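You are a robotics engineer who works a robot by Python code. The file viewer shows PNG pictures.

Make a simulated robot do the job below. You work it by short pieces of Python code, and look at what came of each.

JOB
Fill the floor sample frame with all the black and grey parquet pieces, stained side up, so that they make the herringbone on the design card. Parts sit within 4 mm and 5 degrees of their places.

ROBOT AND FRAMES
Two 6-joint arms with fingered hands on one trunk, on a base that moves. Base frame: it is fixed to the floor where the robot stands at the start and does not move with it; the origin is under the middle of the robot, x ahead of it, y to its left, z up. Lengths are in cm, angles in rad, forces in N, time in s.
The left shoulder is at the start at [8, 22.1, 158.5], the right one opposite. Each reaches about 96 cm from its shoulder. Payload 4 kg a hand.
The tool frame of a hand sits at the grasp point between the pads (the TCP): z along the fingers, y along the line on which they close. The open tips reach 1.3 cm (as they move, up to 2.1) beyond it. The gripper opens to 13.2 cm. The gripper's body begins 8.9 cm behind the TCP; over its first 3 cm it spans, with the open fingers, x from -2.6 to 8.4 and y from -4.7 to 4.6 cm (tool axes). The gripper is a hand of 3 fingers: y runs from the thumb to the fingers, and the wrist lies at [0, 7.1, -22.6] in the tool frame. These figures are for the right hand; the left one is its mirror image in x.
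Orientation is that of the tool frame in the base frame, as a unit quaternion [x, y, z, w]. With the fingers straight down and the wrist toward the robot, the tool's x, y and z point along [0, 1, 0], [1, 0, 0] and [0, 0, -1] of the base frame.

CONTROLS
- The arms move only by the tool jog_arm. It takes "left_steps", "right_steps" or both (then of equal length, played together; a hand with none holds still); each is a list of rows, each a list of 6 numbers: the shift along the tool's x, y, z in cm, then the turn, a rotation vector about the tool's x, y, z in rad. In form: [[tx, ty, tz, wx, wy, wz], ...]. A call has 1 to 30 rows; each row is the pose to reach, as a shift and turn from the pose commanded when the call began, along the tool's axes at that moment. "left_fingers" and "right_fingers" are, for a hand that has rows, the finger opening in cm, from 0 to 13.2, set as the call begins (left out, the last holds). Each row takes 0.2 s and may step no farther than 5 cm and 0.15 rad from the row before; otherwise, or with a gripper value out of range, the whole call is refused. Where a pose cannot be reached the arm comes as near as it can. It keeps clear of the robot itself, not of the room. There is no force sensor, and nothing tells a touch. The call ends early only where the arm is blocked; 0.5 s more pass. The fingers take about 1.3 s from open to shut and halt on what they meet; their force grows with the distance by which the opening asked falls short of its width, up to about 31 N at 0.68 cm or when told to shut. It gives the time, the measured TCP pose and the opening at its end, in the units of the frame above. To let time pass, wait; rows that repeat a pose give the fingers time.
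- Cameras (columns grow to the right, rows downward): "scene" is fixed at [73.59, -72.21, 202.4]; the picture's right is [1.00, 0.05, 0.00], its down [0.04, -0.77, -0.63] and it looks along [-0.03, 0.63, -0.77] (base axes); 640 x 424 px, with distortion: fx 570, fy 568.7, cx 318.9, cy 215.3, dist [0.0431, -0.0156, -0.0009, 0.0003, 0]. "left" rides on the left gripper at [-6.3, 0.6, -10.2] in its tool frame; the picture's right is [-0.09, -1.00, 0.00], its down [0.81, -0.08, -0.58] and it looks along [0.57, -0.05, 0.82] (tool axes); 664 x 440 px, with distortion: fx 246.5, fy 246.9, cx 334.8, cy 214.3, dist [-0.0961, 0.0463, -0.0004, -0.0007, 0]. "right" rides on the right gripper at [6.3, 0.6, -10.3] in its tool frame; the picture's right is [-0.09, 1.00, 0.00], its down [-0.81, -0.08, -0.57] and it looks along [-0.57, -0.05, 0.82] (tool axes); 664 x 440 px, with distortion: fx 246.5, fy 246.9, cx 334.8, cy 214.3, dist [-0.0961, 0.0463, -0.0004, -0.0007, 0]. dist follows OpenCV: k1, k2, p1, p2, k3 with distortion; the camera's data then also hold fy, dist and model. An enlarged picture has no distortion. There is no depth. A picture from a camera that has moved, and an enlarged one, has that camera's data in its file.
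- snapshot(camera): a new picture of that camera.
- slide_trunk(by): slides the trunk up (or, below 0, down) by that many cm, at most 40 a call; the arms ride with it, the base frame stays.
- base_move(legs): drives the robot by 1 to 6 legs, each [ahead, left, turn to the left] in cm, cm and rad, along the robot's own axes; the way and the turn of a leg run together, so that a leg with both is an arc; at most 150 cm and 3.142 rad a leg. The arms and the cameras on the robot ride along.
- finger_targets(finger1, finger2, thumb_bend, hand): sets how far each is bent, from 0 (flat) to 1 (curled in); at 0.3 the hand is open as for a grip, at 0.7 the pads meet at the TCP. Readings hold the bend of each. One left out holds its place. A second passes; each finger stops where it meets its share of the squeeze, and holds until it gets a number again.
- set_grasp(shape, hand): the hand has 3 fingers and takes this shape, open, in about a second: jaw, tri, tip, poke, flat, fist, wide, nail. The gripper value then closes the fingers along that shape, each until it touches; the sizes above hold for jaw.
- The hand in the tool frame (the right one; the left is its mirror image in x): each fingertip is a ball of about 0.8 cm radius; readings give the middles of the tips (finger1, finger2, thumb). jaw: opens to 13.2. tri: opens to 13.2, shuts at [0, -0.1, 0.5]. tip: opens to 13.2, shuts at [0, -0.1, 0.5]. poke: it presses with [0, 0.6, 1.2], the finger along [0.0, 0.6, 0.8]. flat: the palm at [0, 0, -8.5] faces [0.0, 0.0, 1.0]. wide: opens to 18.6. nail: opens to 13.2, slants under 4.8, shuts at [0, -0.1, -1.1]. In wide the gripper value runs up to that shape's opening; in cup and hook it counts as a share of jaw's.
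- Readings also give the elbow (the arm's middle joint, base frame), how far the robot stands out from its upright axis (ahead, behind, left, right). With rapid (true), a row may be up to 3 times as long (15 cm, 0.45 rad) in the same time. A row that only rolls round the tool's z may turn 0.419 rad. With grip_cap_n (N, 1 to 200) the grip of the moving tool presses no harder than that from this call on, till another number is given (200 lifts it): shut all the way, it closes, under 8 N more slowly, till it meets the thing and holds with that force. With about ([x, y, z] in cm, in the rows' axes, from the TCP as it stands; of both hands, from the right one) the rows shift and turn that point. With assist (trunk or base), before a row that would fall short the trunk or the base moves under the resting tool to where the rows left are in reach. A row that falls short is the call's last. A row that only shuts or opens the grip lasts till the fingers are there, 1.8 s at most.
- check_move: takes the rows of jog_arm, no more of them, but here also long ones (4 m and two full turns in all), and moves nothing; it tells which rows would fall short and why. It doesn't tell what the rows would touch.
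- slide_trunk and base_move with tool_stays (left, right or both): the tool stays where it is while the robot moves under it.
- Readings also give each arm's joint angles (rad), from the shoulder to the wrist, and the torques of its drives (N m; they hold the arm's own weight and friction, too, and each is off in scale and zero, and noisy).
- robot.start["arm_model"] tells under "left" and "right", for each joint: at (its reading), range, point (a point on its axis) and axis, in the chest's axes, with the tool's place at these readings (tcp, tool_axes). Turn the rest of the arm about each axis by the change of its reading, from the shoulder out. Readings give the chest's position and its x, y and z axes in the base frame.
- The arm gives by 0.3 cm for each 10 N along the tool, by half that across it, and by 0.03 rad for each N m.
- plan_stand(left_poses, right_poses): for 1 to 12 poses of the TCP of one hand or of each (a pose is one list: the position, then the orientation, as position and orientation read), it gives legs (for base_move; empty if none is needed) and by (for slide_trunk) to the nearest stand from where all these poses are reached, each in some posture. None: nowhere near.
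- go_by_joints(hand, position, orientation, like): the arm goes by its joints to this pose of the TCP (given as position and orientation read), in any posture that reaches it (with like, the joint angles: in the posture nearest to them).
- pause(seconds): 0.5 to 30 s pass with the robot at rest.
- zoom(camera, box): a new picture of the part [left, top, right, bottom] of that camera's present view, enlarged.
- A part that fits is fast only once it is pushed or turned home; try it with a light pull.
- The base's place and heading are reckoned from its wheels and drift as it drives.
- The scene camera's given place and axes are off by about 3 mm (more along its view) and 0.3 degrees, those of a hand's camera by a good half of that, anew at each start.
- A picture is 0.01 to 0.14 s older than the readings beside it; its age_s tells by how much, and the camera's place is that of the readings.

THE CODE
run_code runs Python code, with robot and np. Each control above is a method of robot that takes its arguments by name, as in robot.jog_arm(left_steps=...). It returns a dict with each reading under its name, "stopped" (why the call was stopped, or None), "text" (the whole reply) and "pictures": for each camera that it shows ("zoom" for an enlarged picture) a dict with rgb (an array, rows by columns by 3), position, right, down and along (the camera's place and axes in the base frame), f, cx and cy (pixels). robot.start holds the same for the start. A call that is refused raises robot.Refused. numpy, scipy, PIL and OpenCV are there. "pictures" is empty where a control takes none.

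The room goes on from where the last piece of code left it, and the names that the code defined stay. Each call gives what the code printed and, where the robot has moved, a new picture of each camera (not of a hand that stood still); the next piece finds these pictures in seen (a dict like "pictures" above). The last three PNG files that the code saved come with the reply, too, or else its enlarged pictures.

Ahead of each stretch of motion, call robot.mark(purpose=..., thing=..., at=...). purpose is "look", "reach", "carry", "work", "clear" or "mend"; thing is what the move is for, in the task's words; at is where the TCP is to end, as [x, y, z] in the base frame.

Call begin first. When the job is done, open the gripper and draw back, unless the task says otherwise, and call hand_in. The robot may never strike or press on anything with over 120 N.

Request:
begin()

```text
The code runs in /workdir/runs/start0.
t: 0.0
left_position: [44.26, 59.3, 98.52]
left_orientation: [0.707, 0.707, 0.0, 0.001]
left_grip_width: 13.17
left_shape: jaw
left_bend: [0.3, 0.3, 0.3]
left_fingertips: [[-1.24, 7.44, 0.5], [1.21, 7.49, 0.49], [-0.04, -7.48, 0.41]]
left_joint angles: [0.712, 0.562, 0.0, 0.899, -0.475, -1.981, -0.787]
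left_joint torques: [-0.07, 16.08, -0.8, 8.61, -0.37, -0.41, -0.1]
left_elbow: [25.36, 37.16, 128.75]
right_position: [56.81, -0.48, 98.65]
right_orientation: [0.707, 0.707, -0.001, 0.0]
right_grip_width: 13.2
right_shape: jaw
right_bend: [0.3, 0.3, 0.3]
right_fingertips: [[1.14, 7.4, 0.5], [-1.22, 7.42, 0.5], [-0.01, -7.48, 0.4]]
right_joint angles: [-0.367, 0.684, 0.0, 0.686, 0.258, -2.019, 0.401]
right_joint torques: [-0.15, 21.48, -0.14, 6.75, 0.61, -0.73, 0.15]
right_elbow: [32.88, -12.45, 131.98]
trunk travel left (down, up): [-83.8, 0.2]
robot x, y, heading: [0.3, -0.14, 0.001]
stands out: [70.2, 29.0, 65.0, 31.1]
chest position: [0.4, 0.25, 158.54]
chest axes: [[1.0, 0.0, -0.003], [0.0, 1.0, -0.0016], [0.003, 0.0016, 1.0]]
at 0 s; pictures: scene, right, left
```

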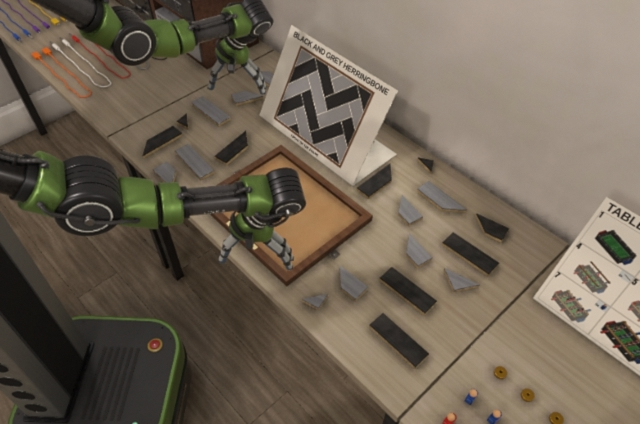

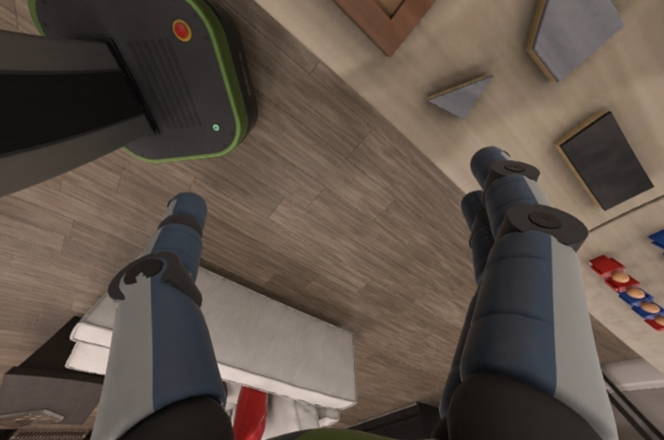

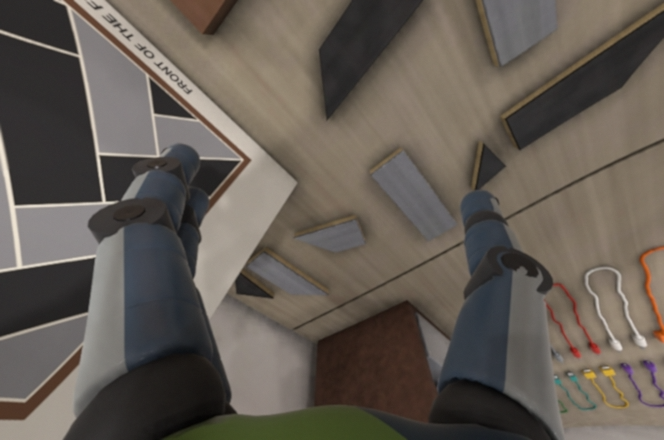

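```python
import os, json
from PIL import Image
print(robot.start.keys())
for k,v in robot.start.items():
    if k not in ('pictures','text'): print(k, v)
for c,p in robot.start['pictures'].items():
    print(c, {k:(v if k!='rgb' else v.shape) for k,v in p.items()})
Z={}
def zoom(name,cam,box):
    r=robot.zoom(camera=cam,box=box)
    p=r['pictures']['zoom']
    Z[name]=p
    Image.fromarray(p['rgb']).save(name+'.png')
    print(name,{k:(v if k!='rgb' else v.shape) for k,v in p.items()})
    return p
zoom('card','scene',[250,20,410,180])
zoom('leftp','scene',[130,70,290,200])
zoom('rightp','scene',[340,140,540,300])
print(os.getcwd(), os.listdir('.'))
```

```text
dict_keys(['stopped', 'text', 't', 'left_position', 'left_orientation', 'left_grip_width', 'left_shape', 'left_bend', 'left_fingertips', 'left_joint angles', 'left_joint torques', 'left_elbow', 'right_position', 'right_orientation', 'right_grip_width', 'right_shape', 'right_bend', 'right_fingertips', 'right_joint angles', 'right_joint torques', 'right_elbow', 'trunk travel left (down, up)', 'robot x, y, heading', 'stands out', 'chest position', 'chest axes', 'pictures', 'arm_model'])
stopped None
t 0.0
left_position [44.26, 59.3, 98.52]
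left_orientation [0.707, 0.707, 0.0, 0.001]
left_grip_width 13.17
left_shape jaw
left_bend [0.3, 0.3, 0.3]
left_fingertips [[-1.24, 7.44, 0.5], [1.21, 7.49, 0.49], [-0.04, -7.48, 0.41]]
left_joint angles [0.712, 0.562, 0.0, 0.899, -0.475, -1.981, -0.787]
left_joint torques [-0.07, 16.08, -0.8, 8.61, -0.37, -0.41, -0.1]
left_elbow [25.36, 37.16, 128.75]
right_position [56.81, -0.48, 98.65]
right_orientation [0.707, 0.707, -0.001, 0.0]
right_grip_width 13.2
right_shape jaw
right_bend [0.3, 0.3, 0.3]
right_fingertips [[1.14, 7.4, 0.5], [-1.22, 7.42, 0.5], [-0.01, -7.48, 0.4]]
right_joint angles [-0.367, 0.684, 0.0, 0.686, 0.258, -2.019, 0.401]
right_joint torques [-0.15, 21.48, -0.14, 6.75, 0.61, -0.73, 0.15]
right_elbow [32.88, -12.45, 131.98]
trunk travel left (down, up) [-83.8, 0.2]
robot x, y, heading [0.3, -0.14, 0.001]
stands out [70.2, 29.0, 65.0, 31.1]
chest position [0.4, 0.25, 158.54]
chest axes [[1.0, 0.0, -0.003], [0.0, 1.0, -0.0016], [0.003, 0.0016, 1.0]]
arm_model {'left': {'at': [0.71262, 0.56269, 0.0, 0.89902, -0.47473, -1.98077, -0.78732], 'range': [[-1.8675, 1.8675], [-1.15192, 2.16421], [0.0, 0.0], [0.03491, 2.56563], [-2.86234, 2.86234], [-2.00713, 2.00713], [-3.00197, 3.00197]], 'point': [[7.49, 21.81, 10.43], [7.52, 21.83, 0.07], [12.09, 25.77, -9.42], [25.18, 37.05, -29.54], [33.11, 43.9, -34.47], [50.61, 59.02, -36.93], [46.14, 59.03, -42.31]], 'axis': [[-0.003, -0.0016, 1.0], [0.6538, -0.7566, 0.0007], [0.0, 0.0, 0.0], [0.6538, -0.7566, 0.0007], [-0.7525, -0.6501, 0.1055], [0.5453, -0.7048, -0.4539], [0.6387, -0.0014, 0.7694]], 'slides': [False, False, False, False, False, False, False], 'tcp': [43.66, 59.07, -59.53], 'tool_axes': [[-0.0002, 1.0, 0.002], [1.0, 0.0002, 0.0053], [0.0053, 0.002, -1.0]]}, 'right': {'at': [-0.36704, 0.68487, 0.0, 0.68609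, 0.25883, -2.02022, 0.40108], 'range': [[-1.8675, 1.8675], [-1.15192, 2.16421], [0.0, 0.0], [0.03491, 2.56563], [-2.86234, 2.86234], [-2.00713, 2.00713], [-3.00197, 3.00197]], 'point': [[7.49, -22.36, 10.36], [7.52, -22.34, 0.0], [14.19, -19.77, -8.69], [32.49, -12.73, -26.55], [41.81, -9.14, -32.41], [63.1, -0.95, -36.95], [58.63, -0.94, -42.33]], 'axis': [[0.003, 0.0016, -1.0], [0.3589, -0.9334, -0.0004], [0.0, 0.0, 0.0], [0.3589, -0.9334, -0.0004], [0.9154, 0.3521, -0.1951], [0.3003, -0.9201, -0.2515], [-0.6391, 0.0016, -0.7691]], 'slides': [False, False, False, False, False, False, False], 'tcp': [56.14, -0.9, -59.54], 'tool_axes': [[-0.0001, 1.0, 0.0022], [1.0, 0.0001, 0.0048], [0.0048, 0.0022, -1.0]]}}
scene {'position': array([ 73.59, -72.21, 202.4 ]), 'right': array([0.999 , 0.0452, 0.    ]), 'down': array([ 0.035 , -0.7732, -0.6332]), 'along': array([-0.0286,  0.6326, -0.774 ]), 'f': 570.0, 'cx': 318.9, 'cy': 215.3, 'fy': 568.7, 'dist': array([ 0.0431, -0.0156, -0.0009,  0.0003,  0.    ]), 'model': 'radial', 'age_s': 0.091, 'rgb': (424, 640, 3)}
right {'position': array([ 57.3 ,   5.74, 108.85]), 'right': array([ 0.9957, -0.0923, -0.001 ]), 'down': array([-0.0749, -0.8138,  0.5762]), 'along': array([-0.054 , -0.5736, -0.8173]), 'f': 246.5, 'cx': 334.8, 'cy': 214.3, 'fy': 246.9, 'dist': array([-0.0961,  0.0463, -0.0004, -0.0007,  0.    ]), 'model': 'radial', 'age_s': 0.025, 'rgb': (440, 664, 3)}
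left {'position': array([ 44.87,  53.07, 108.81]), 'right': array([-9.958e-01, -9.210e-02,  3.000e-04]), 'down': array([-0.0751,  0.8143,  0.5757]), 'along': array([-0.0532,  0.5731, -0.8177]), 'f': 246.5, 'cx': 334.8, 'cy': 214.3, 'fy': 246.9, 'dist': array([-0.0961,  0.0463, -0.0004, -0.0007,  0.    ]), 'model': 'radial', 'age_s': 0.036, 'rgb': (440, 664, 3)}
card {'position': array([ 73.59, -72.21, 202.4 ]), 'right': array([0.999 , 0.0452, 0.    ]), 'down': array([ 0.035 , -0.7732, -0.6332]), 'along': array([-0.0286,  0.6326, -0.774 ]), 'f': 1511.5, 'cx': 290.5, 'cy': 515.9, 'age_s': 0.091, 'rgb': (422, 640, 3)}
leftp {'position': array([ 73.59, -72.21, 202.4 ]), 'right': array([0.999 , 0.0452, 0.    ]), 'down': array([ 0.035 , -0.7732, -0.6332]), 'along': array([-0.0286,  0.6326, -0.774 ]), 'f': 1852.8, 'cx': 672.5, 'cy': 471.7, 'age_s': 0.091, 'rgb': (422, 640, 3)}
rightp {'position': array([ 73.59, -72.21, 202.4 ]), 'right': array([0.999 , 0.0452, 0.    ]), 'down': array([ 0.035 , -0.7732, -0.6332]), 'along': array([-0.0286,  0.6326, -0.774 ]), 'f': 1503.0, 'cx': 2.5, 'cy': 198.6, 'age_s': 0.091, 'rgb': (422, 640, 3)}
/workdir/runs/start0 ['now.json', '.link', '.new', '.mark', '.shown', 'card.png', 'printed.txt', 'pics', 'rightp.png', 'leftp.png']
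at 0 s; pictures: card.png, leftp.png, rightp.png
```

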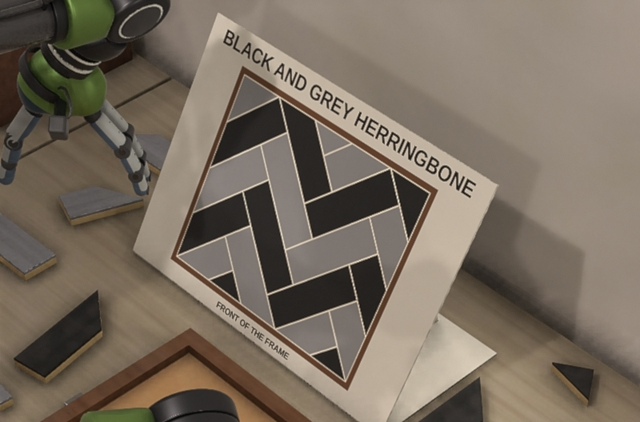

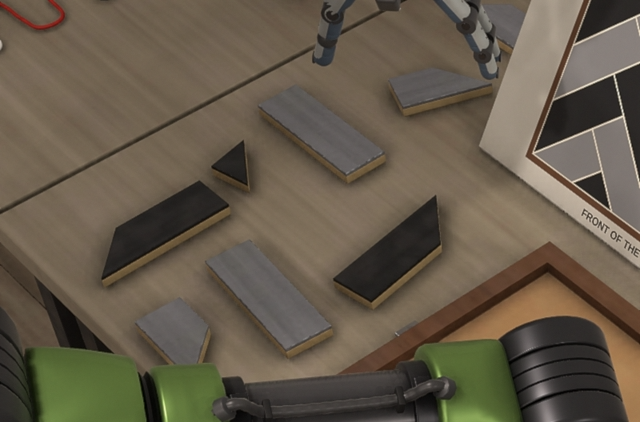

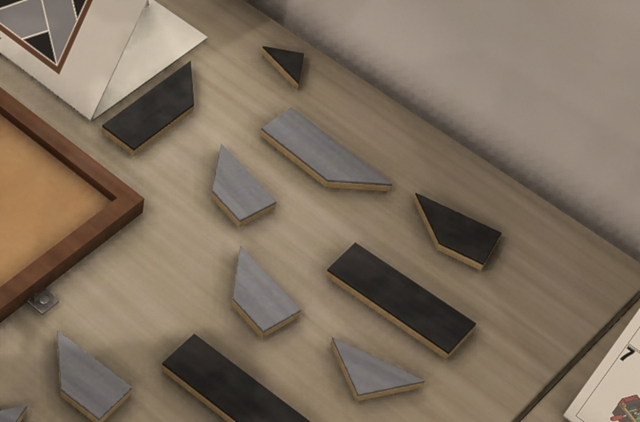

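```python
zoom('card2','scene',[265,40,385,170])
zoom('frame','scene',[190,135,390,300])
zoom('rightq','scene',[290,250,450,380])
```

```text
card2 {'position': array([ 73.59, -72.21, 202.4 ]), 'right': array([0.999 , 0.0452, 0.    ]), 'down': array([ 0.035 , -0.7732, -0.6332]), 'along': array([-0.0286,  0.6326, -0.774 ]), 'f': 1858.6, 'cx': 300.1, 'cy': 570.2, 'age_s': 0.091, 'rgb': (422, 640, 3)}
frame {'position': array([ 73.59, -72.21, 202.4 ]), 'right': array([0.999 , 0.0452, 0.    ]), 'down': array([ 0.035 , -0.7732, -0.6332]), 'along': array([-0.0286,  0.6326, -0.774 ]), 'f': 1457.7, 'cx': 393.6, 'cy': 205.3, 'age_s': 0.091, 'rgb': (422, 640, 3)}
rightq {'position': array([ 73.59, -72.21, 202.4 ]), 'right': array([0.999 , 0.0452, 0.    ]), 'down': array([ 0.035 , -0.7732, -0.6332]), 'along': array([-0.0286,  0.6326, -0.774 ]), 'f': 1854.0, 'cx': 154.3, 'cy': -113.1, 'age_s': 0.091, 'rgb': (422, 640, 3)}
at 0 s; pictures: card2.png, frame.png, rightq.png
```

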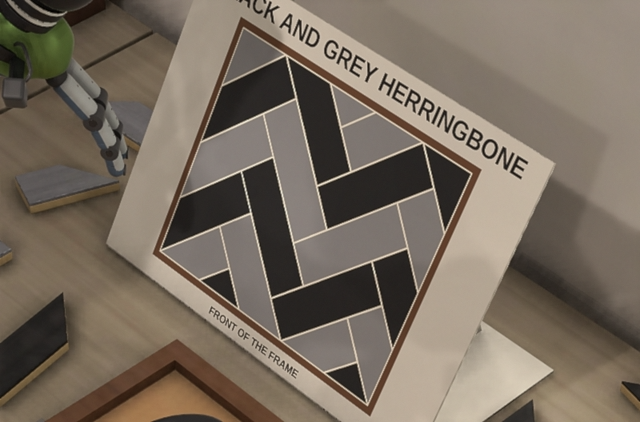

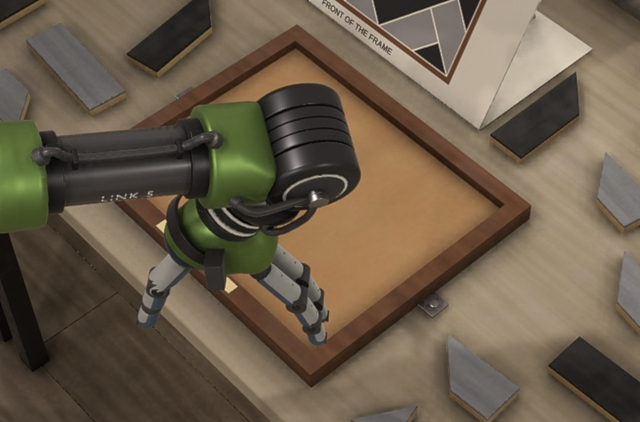

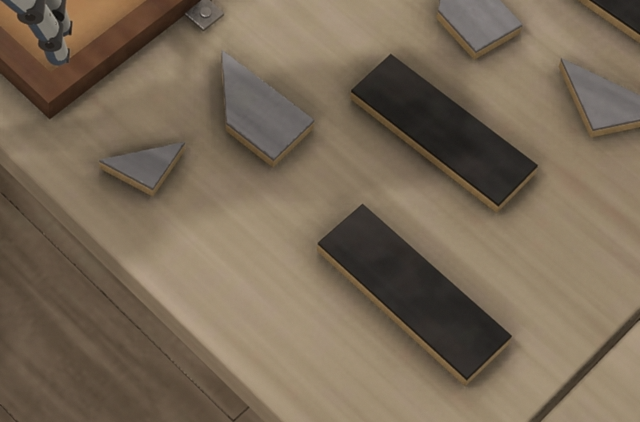

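```python
zoom('r1','right',[370,0,664,220])
zoom('l1','left',[220,100,520,320])
zoom('l2','left',[280,0,664,220])
```

```text
r1 {'position': array([ 57.3 ,   5.74, 108.85]), 'right': array([ 0.9957, -0.0923, -0.001 ]), 'down': array([-0.0749, -0.8138,  0.5762]), 'along': array([-0.054 , -0.5736, -0.8173]), 'f': 470.9, 'cx': -23.2, 'cy': 429.0, 'age_s': 0.025, 'rgb': (441, 664, 3)}
l1 {'position': array([ 44.87,  53.07, 108.81]), 'right': array([-9.958e-01, -9.210e-02,  3.000e-04]), 'down': array([-0.0751,  0.8143,  0.5757]), 'along': array([-0.0532,  0.5731, -0.8177]), 'f': 470.1, 'cx': 259.2, 'cy': 228.7, 'age_s': 0.036, 'rgb': (441, 664, 3)}
l2 {'position': array([ 44.87,  53.07, 108.81]), 'right': array([-9.958e-01, -9.210e-02,  3.000e-04]), 'down': array([-0.0751,  0.8143,  0.5757]), 'along': array([-0.0532,  0.5731, -0.8177]), 'f': 415.7, 'cx': 96.7, 'cy': 402.8, 'age_s': 0.036, 'rgb': (441, 664, 3)}
at 0 s; pictures: r1.png, l1.png, l2.png
```

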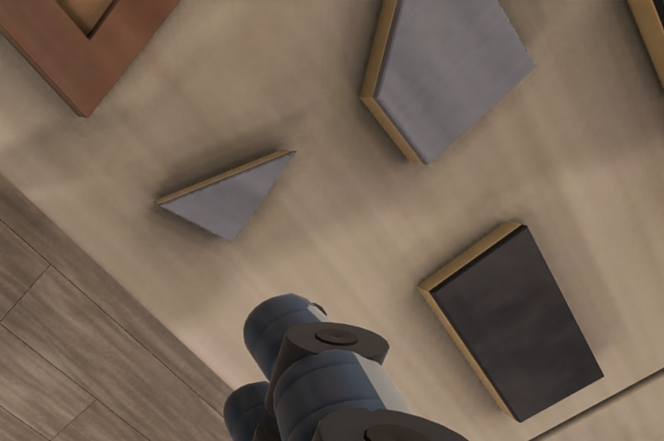

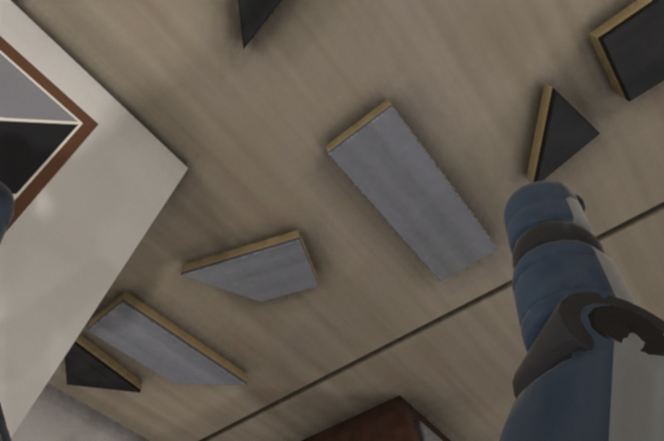

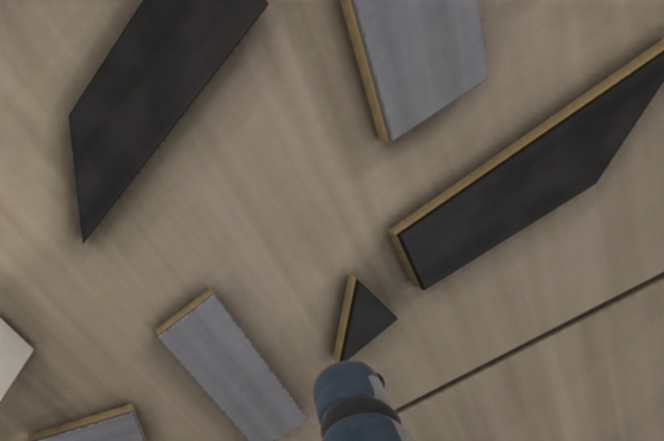

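```python
import cv2
def ray(p,u,v):
    if 'dist' in p and p.get('dist') is not None:
        K=np.array([[p['f'],0,p['cx']],[0,p.get('fy',p['f']),p['cy']],[0,0,1]])
        xy=cv2.undistortPointsIter(np.array([[[u,v]]],float),K,np.array(p['dist']),None,None,(3,50,1e-9))[0,0]
    else:
        xy=((u-p['cx'])/p['f'],(v-p['cy'])/p['f'])
    d=np.array(p['along'])+xy[0]*np.array(p['right'])+xy[1]*np.array(p['down'])
    return np.array(p['position'],float), d/np.linalg.norm(d)
def onz(p,u,v,z):
    o,d=ray(p,u,v); return o+d*(z-o[2])/d[2]
def proj(p,P):
    P=np.atleast_2d(P)-np.array(p['position'])
    x=P@np.array(p['right']);y=P@np.array(p['down']);z=P@np.array(p['along'])
    x=x/z;y=y/z
    if 'dist' in p and p.get('dist') is not None:
        k1,k2,p1,p2,k3=p['dist'];r2=x*x+y*y;s=1+k1*r2+k2*r2*r2+k3*r2**3
        x,y=x*s+2*p1*x*y+p2*(r2+2*x*x), y*s+p1*(r2+2*y*y)+2*p2*x*y
    return np.c_[p['f']*x+p['cx'],p.get('fy',p['f'])*y+p['cy']]
def tri(obs):
    A=np.zeros((3,3));b=np.zeros(3);R=[]
    for p,u,v in obs:
        o,d=ray(p,u,v);M=np.eye(3)-np.outer(d,d);A+=M;b+=M@o;R.append((o,M))
    X=np.linalg.solve(A,b)
    return X,[round(float(np.linalg.norm(M@(X-o))),2) for o,M in R]
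for nm,obs in {
 'tri a':[(Z['rightq'],101,162),(Z['r1'],160,205)],
 'tri b':[(Z['rightq'],184,143),(Z['r1'],295,152)],
 'tri c':[(Z['rightq'],152,189),(Z['r1'],231,241)],
 'blk a':[(Z['rightq'],319,243),(Z['r1'],431,291)],
 'blk b':[(Z['rightq'],362,205),(Z['r1'],526,226)],
 'blk c':[(Z['rightq'],511,336),(Z['r1'],604,377)],
 'blk d':[(Z['rightq'],468,377),(Z['r1'],520,422)],
 'L grey a':[(Z['leftp'],385,155),(Z['l1'],329,153)],
 'L grey b':[(Z['leftp'],348,175),(Z['l1'],392,106)],
 'L grey c':[(Z['leftp'],258,105),(Z['l1'],497,249)],
 'L grey d':[(Z['leftp'],295,85),(Z['l1'],444,280)],
 'L blk tip':[(Z['leftp'],437,195),(Z['l2'],84,242)],
 }.items(): print(nm,tri(obs))
```

```text
tri a (array([6.64715799e+01, 3.25156997e-02, 8.11917870e+01]), [0.19, 0.19])
tri b (array([72.70129212,  1.88165312, 81.52511076]), [0.27, 0.27])
tri c (array([70.47881631, -2.18213517, 81.43382566]), [0.27, 0.27])
blk a (array([82.78581498, -6.12127225, 81.4882555 ]), [0.23, 0.23])
blk b (array([86.00995002, -2.84471593, 81.65934382]), [0.31, 0.31])
blk c (array([ 96.15816669, -12.9392921 ,  81.83308276]), [0.28, 0.28])
blk d (array([ 92.92427006, -16.19301537,  81.77249959]), [0.21, 0.21])
L grey a (array([38.98709736, 66.28684241, 80.71269342]), [0.05, 0.05])
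L grey b (array([35.91586459, 62.58749835, 81.27279623]), [0.01, 0.01])
L grey c (array([25.18954669, 72.78983821, 81.05401235]), [0.06, 0.06])
L grey d (array([28.41318044, 75.82005678, 81.34821515]), [0.02, 0.02])
L blk tip (array([45.00278622, 59.91443746, 81.47990149]), [0.03, 0.03])
at 0 s; pictures: none, as the robot has not moved
```

```python
F=Z['frame']
for nm,uv in dict(top=(296,25),right=(530,205),bottom=(311,378),itop=(296,47),iright=(503,208),ibottom=(311,350)).items():
    print(nm,onz(F,*uv,81.8))
def tiles(cam,x0,y0,x1,y1,w=107,h=71,ov=0.85):
    T=[]
    xs=np.arange(x0,x1,w*ov);ys=np.arange(y0,y1,h*ov)
    for y in ys:
        for x in xs:
            xx=min(x,640-w); yy=min(y,424-h)
            T.append(robot.zoom(camera=cam,box=[int(xx),int(yy),int(xx+w),int(yy+h)])['pictures']['zoom'])
    return T
import time
t=time.time()
T0=tiles('scene',130,60,520,380)
print(len(T0),time.time()-t)
```

```text
top [56.28620071 53.5089154  81.8       ]
right [83.69955432 27.05842309 81.8       ]
bottom [62.07552237  4.27270911 81.8       ]
itop [56.61100905 49.80981097 81.8       ]
iright [80.81497639 26.51372314 81.8       ]
ibottom [61.81128813  7.52461676 81.8       ]
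30 12.612622737884521
at 0 s; pictures: 038_zoom.png, 039_zoom.png, 040_zoom.png
```

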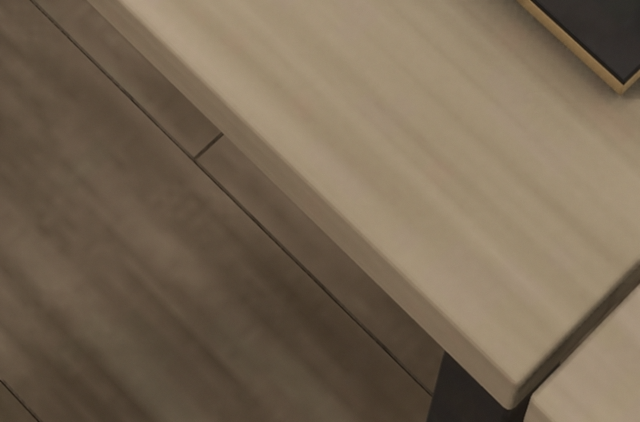

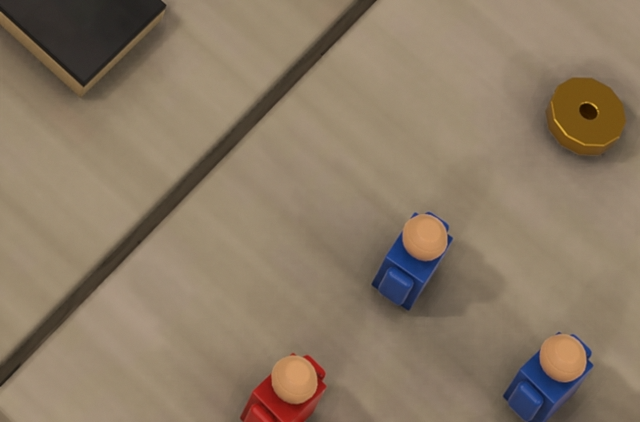

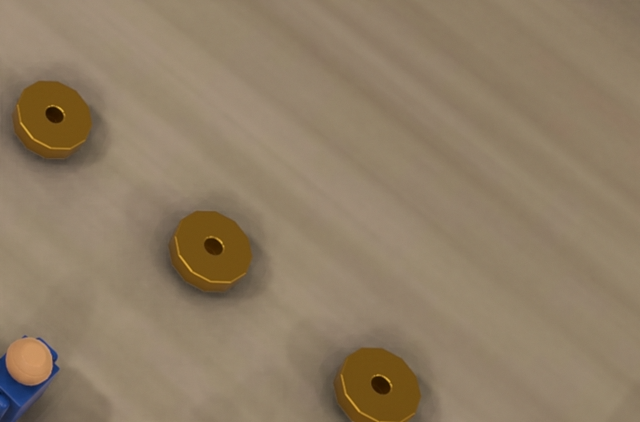

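```python
from PIL import ImageDraw
TH=np.arctan2(26.51-49.81,80.81-56.61); print(np.degrees(TH))
U=np.array([np.cos(TH),np.sin(TH),0]);V=np.array([-np.sin(TH),np.cos(TH),0]);O=np.array([59.2,28.67,0])
def W(u,v,z=0): return O+u*U+v*V+np.array([0,0,z])
def toT(P): P=np.asarray(P,float); return np.stack([(P[...,:2]-O[:2])@U[:2],(P[...,:2]-O[:2])@V[:2]],-1)
def ortho(T,u0,u1,v0,v1,z,s):
    nu=int(round((u1-u0)*s));nv=int(round((v1-v0)*s))
    uu,vv=np.meshgrid(u0+(np.arange(nu)+.5)/s, v1-(np.arange(nv)+.5)/s)
    P=O+uu[...,None]*U+vv[...,None]*V+np.array([0,0,z])
    out=np.zeros((nv,nu,3),np.uint8);best=np.zeros((nv,nu))
    for p in T:
        q=proj(p,P.reshape(-1,3)).reshape(nv,nu,2).astype(np.float32)
        h,w=p['rgb'].shape[:2]
        m=np.minimum(np.minimum(q[...,0],w-1-q[...,0]),np.minimum(q[...,1],h-1-q[...,1]))
        m[((P-np.array(p['position']))@np.array(p['along']))<=0]=-1
        if (m>best).any():
            im=cv2.remap(p['rgb'],q[...,0],q[...,1],cv2.INTER_CUBIC)
            k=m>best; out[k]=im[k];best[k]=m[k]
    return out
def grid(img,u0,u1,v0,v1,s,step=5,name=None,polys=None,pts=None):
    im=Image.fromarray(img.copy());d=ImageDraw.Draw(im)
    for u in np.arange(np.ceil(u0/step)*step,u1,step):
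        x=(u-u0)*s; d.line([x,0,x,8],fill=(255,255,0)); d.text((x+2,8),f'{u:g}',fill=(255,255,0))
        for v in np.arange(np.ceil(v0/step)*step,v1,step):
            y=(v1-v)*s; d.line([x-2,y,x+2,y],fill=(255,255,0)); d.line([x,y-2,x,y+2],fill=(255,255,0))
    for v in np.arange(np.ceil(v0/step)*step,v1,step):
        y=(v1-v)*s; d.text((2,y-5),f'{v:g}',fill=(255,255,0))
    for pl in (polys or []):
        q=[((a-u0)*s-.5,(v1-b)*s-.5) for a,b in pl]; d.line(q+[q[0]],fill=(0,255,0))
    for a,b in (pts or []):
        x,y=(a-u0)*s,(v1-b)*s; d.ellipse([x-2,y-2,x+2,y+2],fill=(255,0,0))
    if name: im.save(name+'.png')
    return im
box=(-62,62,-26,42)
grid(ortho(T0,*box,81.3,12),*box,12,name='map')
```

```text
-43.91452564026175
at 0 s; pictures: map.png
```

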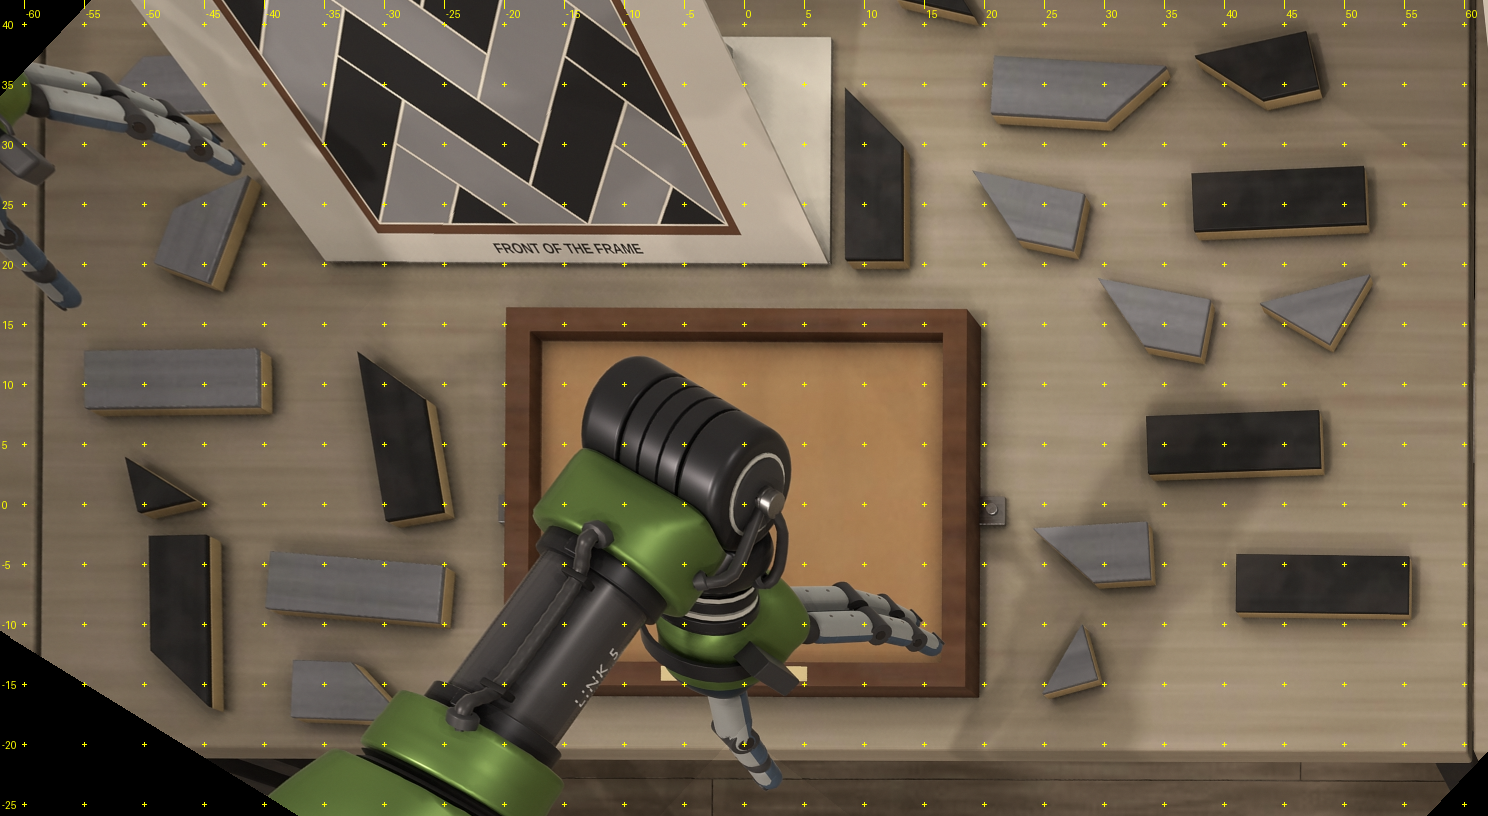

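```python
C=Z['card2']
corn=[(243,28),(472,174),(367,403),(162,249)]
dirs=[ray(C,*c)[1] for c in corn]; o=C['position']
# parallelogram: P0+P2=P1+P3
A=np.c_[dirs[1],dirs[3],-dirs[2]]; l=np.linalg.solve(A,dirs[0])
Pc=np.array([dirs[0],dirs[1]*l[0],dirs[2]*l[2],dirs[3]*l[1]])
sc=(84.5-o[2])/Pc[3][2]; Pc=o+Pc*sc
print(Pc, np.linalg.norm(Pc[1]-Pc[0]),np.linalg.norm(Pc[3]-Pc[0]))
TC=[robot.zoom(camera='scene',box=b)['pictures']['zoom'] for b in ([270,40,377,111],[270,75,377,146],[270,105,377,176],[290,55,397,126])]
def plane_img(T,P0,ex,ey,w,h,s,m=1.0):
    nu=int((w+2*m)*s);nv=int((h+2*m)*s)
    a,b=np.meshgrid(-m+(np.arange(nu)+.5)/s,-m+(np.arange(nv)+.5)/s)
    P=P0+a[...,None]/w*ex+b[...,None]/h*ey
    out=np.zeros((nv,nu,3),np.uint8);best=np.zeros((nv,nu))
    for p in T:
        q=proj(p,P.reshape(-1,3)).reshape(nv,nu,2).astype(np.float32)
        hh,ww=p['rgb'].shape[:2]
        mm=np.minimum(np.minimum(q[...,0],ww-1-q[...,0]),np.minimum(q[...,1],hh-1-q[...,1]))
        im=cv2.remap(p['rgb'],q[...,0],q[...,1],cv2.INTER_CUBIC)
        k=mm>best; out[k]=im[k];best[k]=mm[k]
    return out
cardimg=plane_img(TC,Pc[0],Pc[1]-Pc[0],Pc[3]-Pc[0],34,27.2,30)
grid(cardimg,-18,18,-14.6,14.6,30,step=2,name='cardrect')
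```

```text
[[ 62.10697728  69.34545728 105.03960676]
 [ 82.11079857  49.03347179 105.74759244]
 [ 74.27811735  42.81594935  85.20798568]
 [ 54.27429605  63.12793483  84.5       ]] 28.51720295877389 22.84477897259899
at 0 s; pictures: cardrect.png
```

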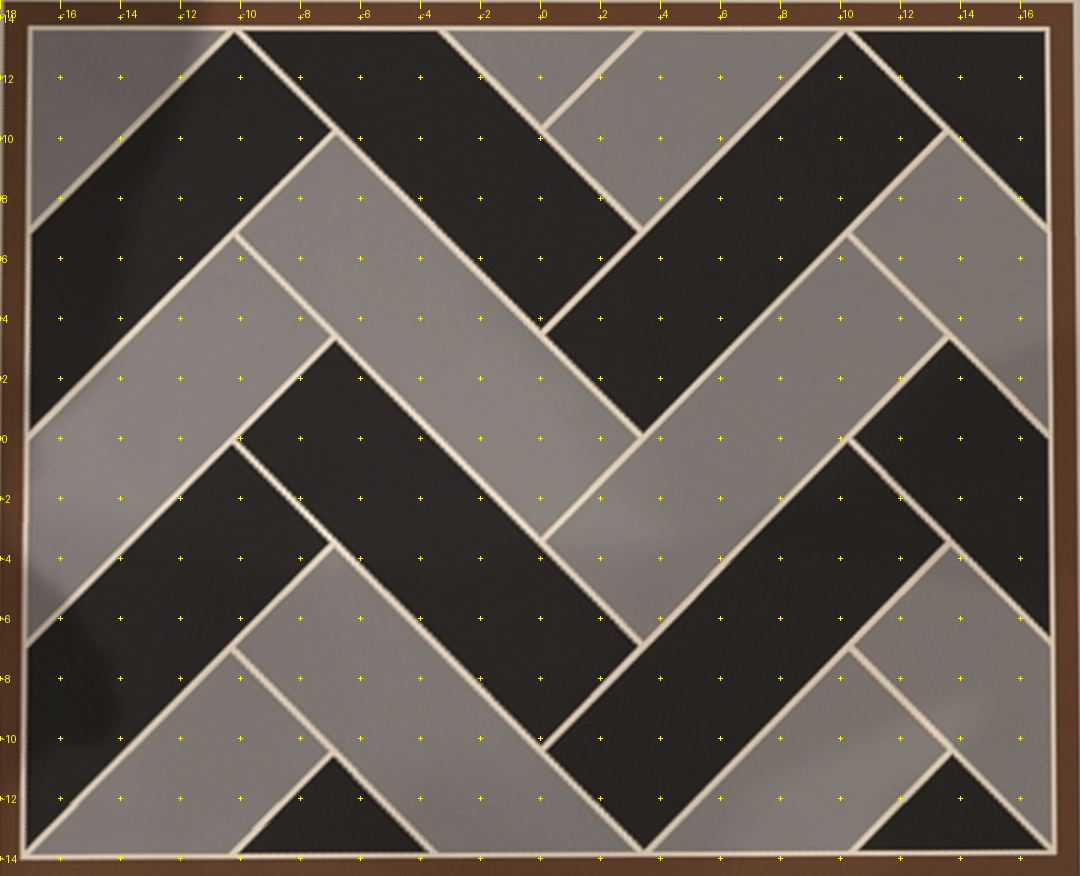

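```python
T0+=tiles('scene',380,130,470,170)+tiles('scene',190,50,270,110)
box=(20,58,-18,12); grid(ortho(T0,*box,81.3,32),*box,32,step=2,name='a')
box=(-22,23,-18,18); grid(ortho(T0,*box,81.3,28),*box,28,step=2,name='b')
zoom('c','scene',[330,190,400,240])
```

```text
c {'position': array([ 73.59, -72.21, 202.4 ]), 'right': array([0.999 , 0.0452, 0.    ]), 'down': array([ 0.035 , -0.7732, -0.6332]), 'along': array([-0.0286,  0.6326, -0.774 ]), 'f': 4805.8, 'cx': -68.4, 'cy': 213.5, 'age_s': 0.091, 'rgb': (422, 640, 3)}
at 0 s; pictures: a.png, b.png, c.png
```

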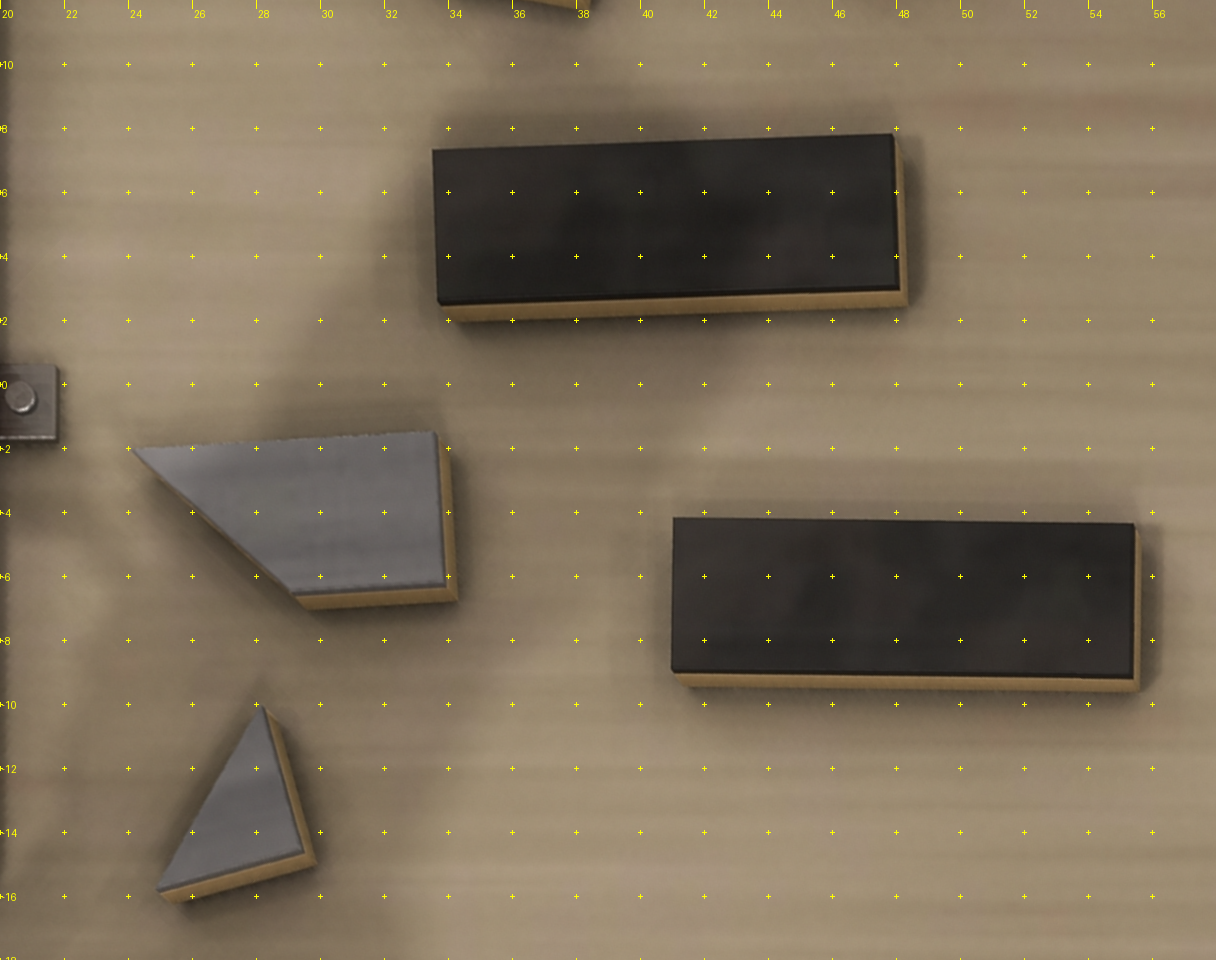

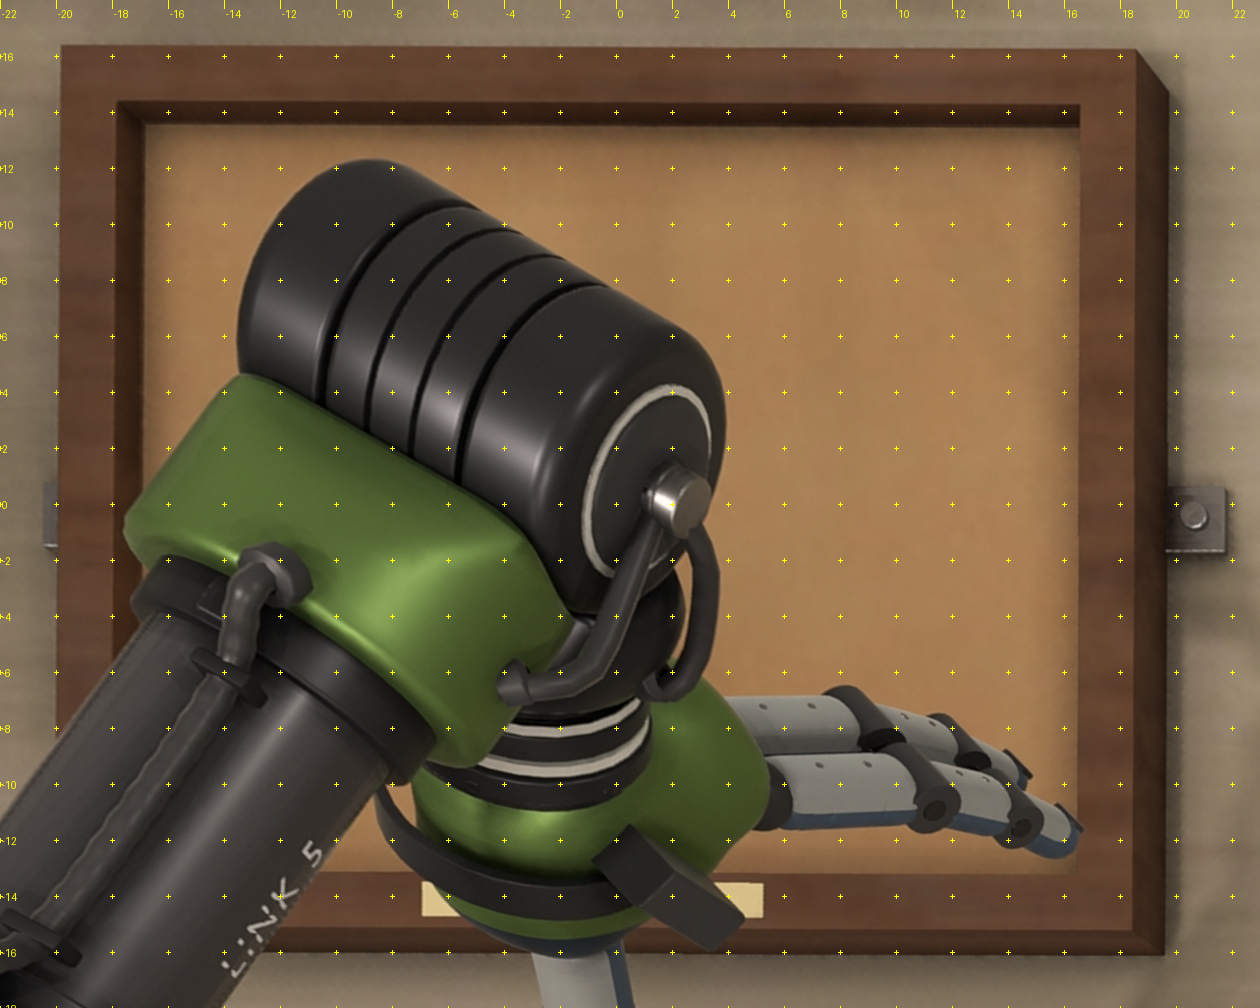

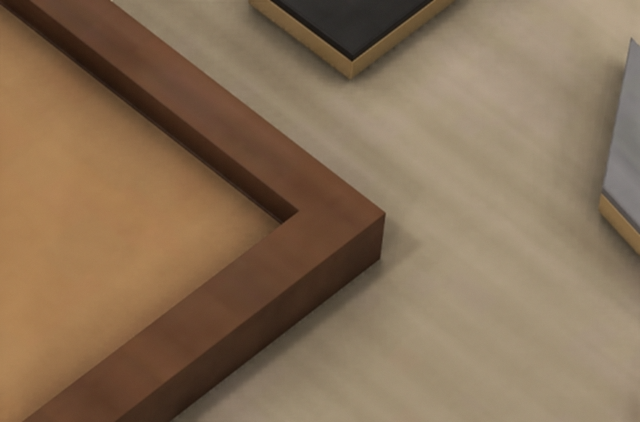

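```python
from scipy import ndimage as ndi
def sample(T,P):
    P=np.asarray(P); sh=P.shape[:-1]; Q=P.reshape(-1,3)
    out=np.full((len(Q),3),np.nan);best=np.zeros(len(Q))
    for p in T:
        q=proj(p,Q);h,w=p['rgb'].shape[:2]
        m=np.minimum(np.minimum(q[:,0],w-1-q[:,0]),np.minimum(q[:,1],h-1-q[:,1]))
        m[((Q-np.array(p['position']))@np.array(p['along']))<=0]=-1
        k=m>best
        if k.any():
            if 'fl' not in p: p['fl']=p['rgb'].astype(np.float32)
            for c in range(3): out[k,c]=ndi.map_coordinates(p['fl'][...,c],[q[k,1],q[k,0]],order=1)
            best[k]=m[k]
    return out.reshape(sh+(3,))
def W2(uv,z): uv=np.asarray(uv,float); return O+uv[...,0:1]*U+uv[...,1:2]*V+np.array([0,0,z])
def edge_fit(T,a,b,z,feat,rng=0.4,n=24,trim=0.12,sign=0):
    a=np.array(a,float);b=np.array(b,float);L=np.linalg.norm(b-a);t=(b-a)/L;nrm=np.array([t[1],-t[0]])
    ss=np.linspace(trim*L,(1-trim)*L,n);dd=np.arange(-rng,rng+1e-6,0.01)
    along=np.linspace(-0.08,0.08,5)
    uv=a+(ss[:,None,None,None]+along[None,:,None,None])*t+dd[None,None,:,None]*nrm
    I=np.nanmean(sample(T,W2(uv,z)),axis=1); f=feat(I)
    g=ndi.gaussian_filter1d(f,3,axis=1,order=1,mode='nearest')
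    g=np.abs(g) if sign==0 else g*sign
    g=np.nan_to_num(g)
    k=g.argmax(1); d=dd[k]; wt=g.max(1)
    keep=np.ones(n,bool)
    for it in range(5):
        co=np.polyfit(ss[keep],d[keep],1); r=d-np.polyval(co,ss)
        keep=np.abs(r)<max(0.015,2.5*np.median(np.abs(r)))
    return a+nrm*co[1], (t+nrm*co[0])/np.hypot(1,co[0]), float(np.std(r[keep]))
def isect(l1,l2):
    s=np.linalg.solve(np.c_[l1[1],-l2[1]],l2[0]-l1[0]); return l1[0]+s[0]*l1[1]
def ccw(P):
    P=np.array(P,float); A=np.sum(P[:,0]*np.roll(P[:,1],-1)-P[:,1]*np.roll(P[:,0],-1)); return P if A>0 else P[::-1]
warm=lambda I:(I[...,0]-I[...,2])
lum=lambda I:I.mean(-1)
def poly_fit(T,P,z,feat,sign=1,rngs=(0.45,0.15)):
    P=ccw(P)
    for rng in rngs:
        Ls=[edge_fit(T,P[i],P[(i+1)%len(P)],z,feat,rng,sign=sign) for i in range(len(P))]
        P=np.array([isect(Ls[i-1],Ls[i]) for i in range(len(P))])
    return P,[round(l[2],3) for l in Ls]
def px(*q): return [(-62+x/12,42-y/12) for x,y in q]
init={
'Lg_rect1':px((85,351),(259,349),(260,407),(86,408)),
'Lg_rect2':px((271,551),(445,564),(441,621),(267,608)),
'Lb_trap1':px((358,352),(426,400),(444,513),(386,521)),
'Lb_trap2':px((150,536),(209,535),(211,707),(151,650)),
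'Lb_tri':px((125,458),(196,501),(139,512)),
'Lg_st2':px((247,177),(208,284),(155,264),(173,211)),
'Rb_trap':px((846,89),(904,147),(903,262),(845,261)),
'Rg_trap':px((994,56),(1167,66),(1106,121),(991,114)),
'Rb_st':px((1195,56),(1307,31),(1319,88),(1263,100)),
'Rg_st1':px((973,171),(1086,194),(1074,250),(1017,238)),
'Rb_rect1':px((1192,174),(1364,166),(1367,223),(1194,231)),
'Rg_st2':px((1099,278),(1211,299),(1201,356),(1144,345)),
'Rg_big':px((1260,305),(1369,275),(1330,344)),
'Rb_rect2':px((1146,416),(1319,410),(1321,468),(1148,474)),
'Rg_st3':px((1034,529),(1147,522),(1150,579),(1093,583)),
'Rb_rect3':px((1236,554),(1409,556),(1408,614),(1236,612)),
'Rg_tri':px((1083,625),(1098,679),(1043,694)),
}
meas={}
for k,P in init.items():
    feat=warm if k[1]=='g' else (lambda I:I[...,0])
    Q,sd=poly_fit(T0,P,81.3,feat); meas[k]=Q
    print(k,np.round(Q,2).tolist(),'sides',np.round(np.linalg.norm(np.roll(Q,-1,0)-Q,axis=1),2),sd)
box=(-62,62,-22,48)
grid(ortho(T0,*box,81.3,12),*box,12,name='map',polys=list(meas.values()))
```

```text
Lg_rect1 [[-54.98, 7.85], [-40.21, 8.02], [-40.26, 12.97], [-55.0, 12.78]] sides [14.77  4.95 14.75  4.94] [0.004, 0.005, 0.009, 0.01]
Lg_rect2 [[-39.9, -8.77], [-25.26, -10.0], [-24.84, -5.16], [-39.51, -3.9]] sides [14.69  4.86 14.73  4.88] [0.004, 0.003, 0.008, 0.009]
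Lb_trap1 [[-29.85, -1.57], [-24.91, -0.73], [-26.49, 8.64], [-32.22, 12.71]] sides [ 5.01  9.5   7.04 14.48] [0.0, 0.0, 0.006, 0.003]
Lb_trap2 [[-49.47, -12.2], [-44.31, -17.18], [-44.53, -2.54], [-49.61, -2.65]] sides [ 7.17 14.65  5.08  9.55] [0.003, 0.002, 0.004, 0.004]
Lb_tri [[-50.5, -0.85], [-45.64, 0.27], [-51.6, 3.96]] sides [4.98 7.01 4.94] [0.0, 0.003, 0.002]
Lg_st2 [[-47.54, 24.6], [-49.24, 20.06], [-44.4, 18.28], [-40.89, 27.64]] sides [ 4.84  5.15 10.    7.31] [0.01, 0.008, 0.008, 0.009]
Rb_trap [[8.4, 20.22], [13.32, 20.22], [13.32, 29.84], [8.42, 34.72]] sides [ 4.93  9.61  6.92 14.5 ] [0.0, 0.004, 0.005, 0.002]
Rg_trap [[20.5, 32.41], [30.25, 31.82], [35.52, 36.48], [20.82, 37.39]] sides [ 9.76  7.04 14.73  5.  ] [0.002, 0.006, 0.007, 0.004]
Rb_st [[43.32, 33.52], [47.94, 34.54], [46.86, 39.42], [37.35, 37.32]] sides [4.74 5.   9.74 7.08] [0.0, 0.0, 0.004, 0.0]
Rg_st1 [[22.83, 21.99], [27.52, 21.02], [28.52, 25.83], [19.01, 27.81]] sides [4.79 4.91 9.72 6.96] [0.002, 0.003, 0.006, 0.006]
Rb_rect1 [[37.49, 22.61], [51.92, 23.23], [51.7, 28.17], [37.28, 27.57]] sides [14.44  4.94 14.44  4.96] [0.0, 0.0, 0.002, 0.0]
Rg_st2 [[33.43, 13.07], [38.07, 12.21], [39.0, 17.04], [29.48, 18.83]] sides [4.72 4.92 9.68 6.99] [0.0, 0.0, 0.007, 0.006]
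Rg_big [[48.85, 13.19], [52.38, 19.22], [42.8, 16.7]] sides [6.99 9.91 7.  ] [0.003, 0.007, 0.002]
Rb_rect2 [[33.67, 2.43], [48.13, 2.93], [47.95, 7.83], [33.5, 7.33]] sides [14.47  4.91 14.46  4.9 ] [0.003, 0.003, 0.002, 0.0]
Rg_st3 [[29.25, -6.63], [33.96, -6.36], [33.68, -1.46], [24.04, -2.03]] sides [4.72 4.91 9.66 6.95] [0.0, 0.002, 0.006, 0.003]
Rb_rect3 [[40.96, -9.04], [55.43, -9.21], [55.48, -4.35], [41.03, -4.15]] sides [14.47  4.86 14.45  4.89] [0.0, 0.002, 0.003, 0.002]
Rg_tri [[24.72, -15.98], [29.52, -14.67], [28.21, -9.89]] sides [4.97 4.96 7.02] [0.004, 0.002, 0.006]
at 0 s; pictures: map.png
```

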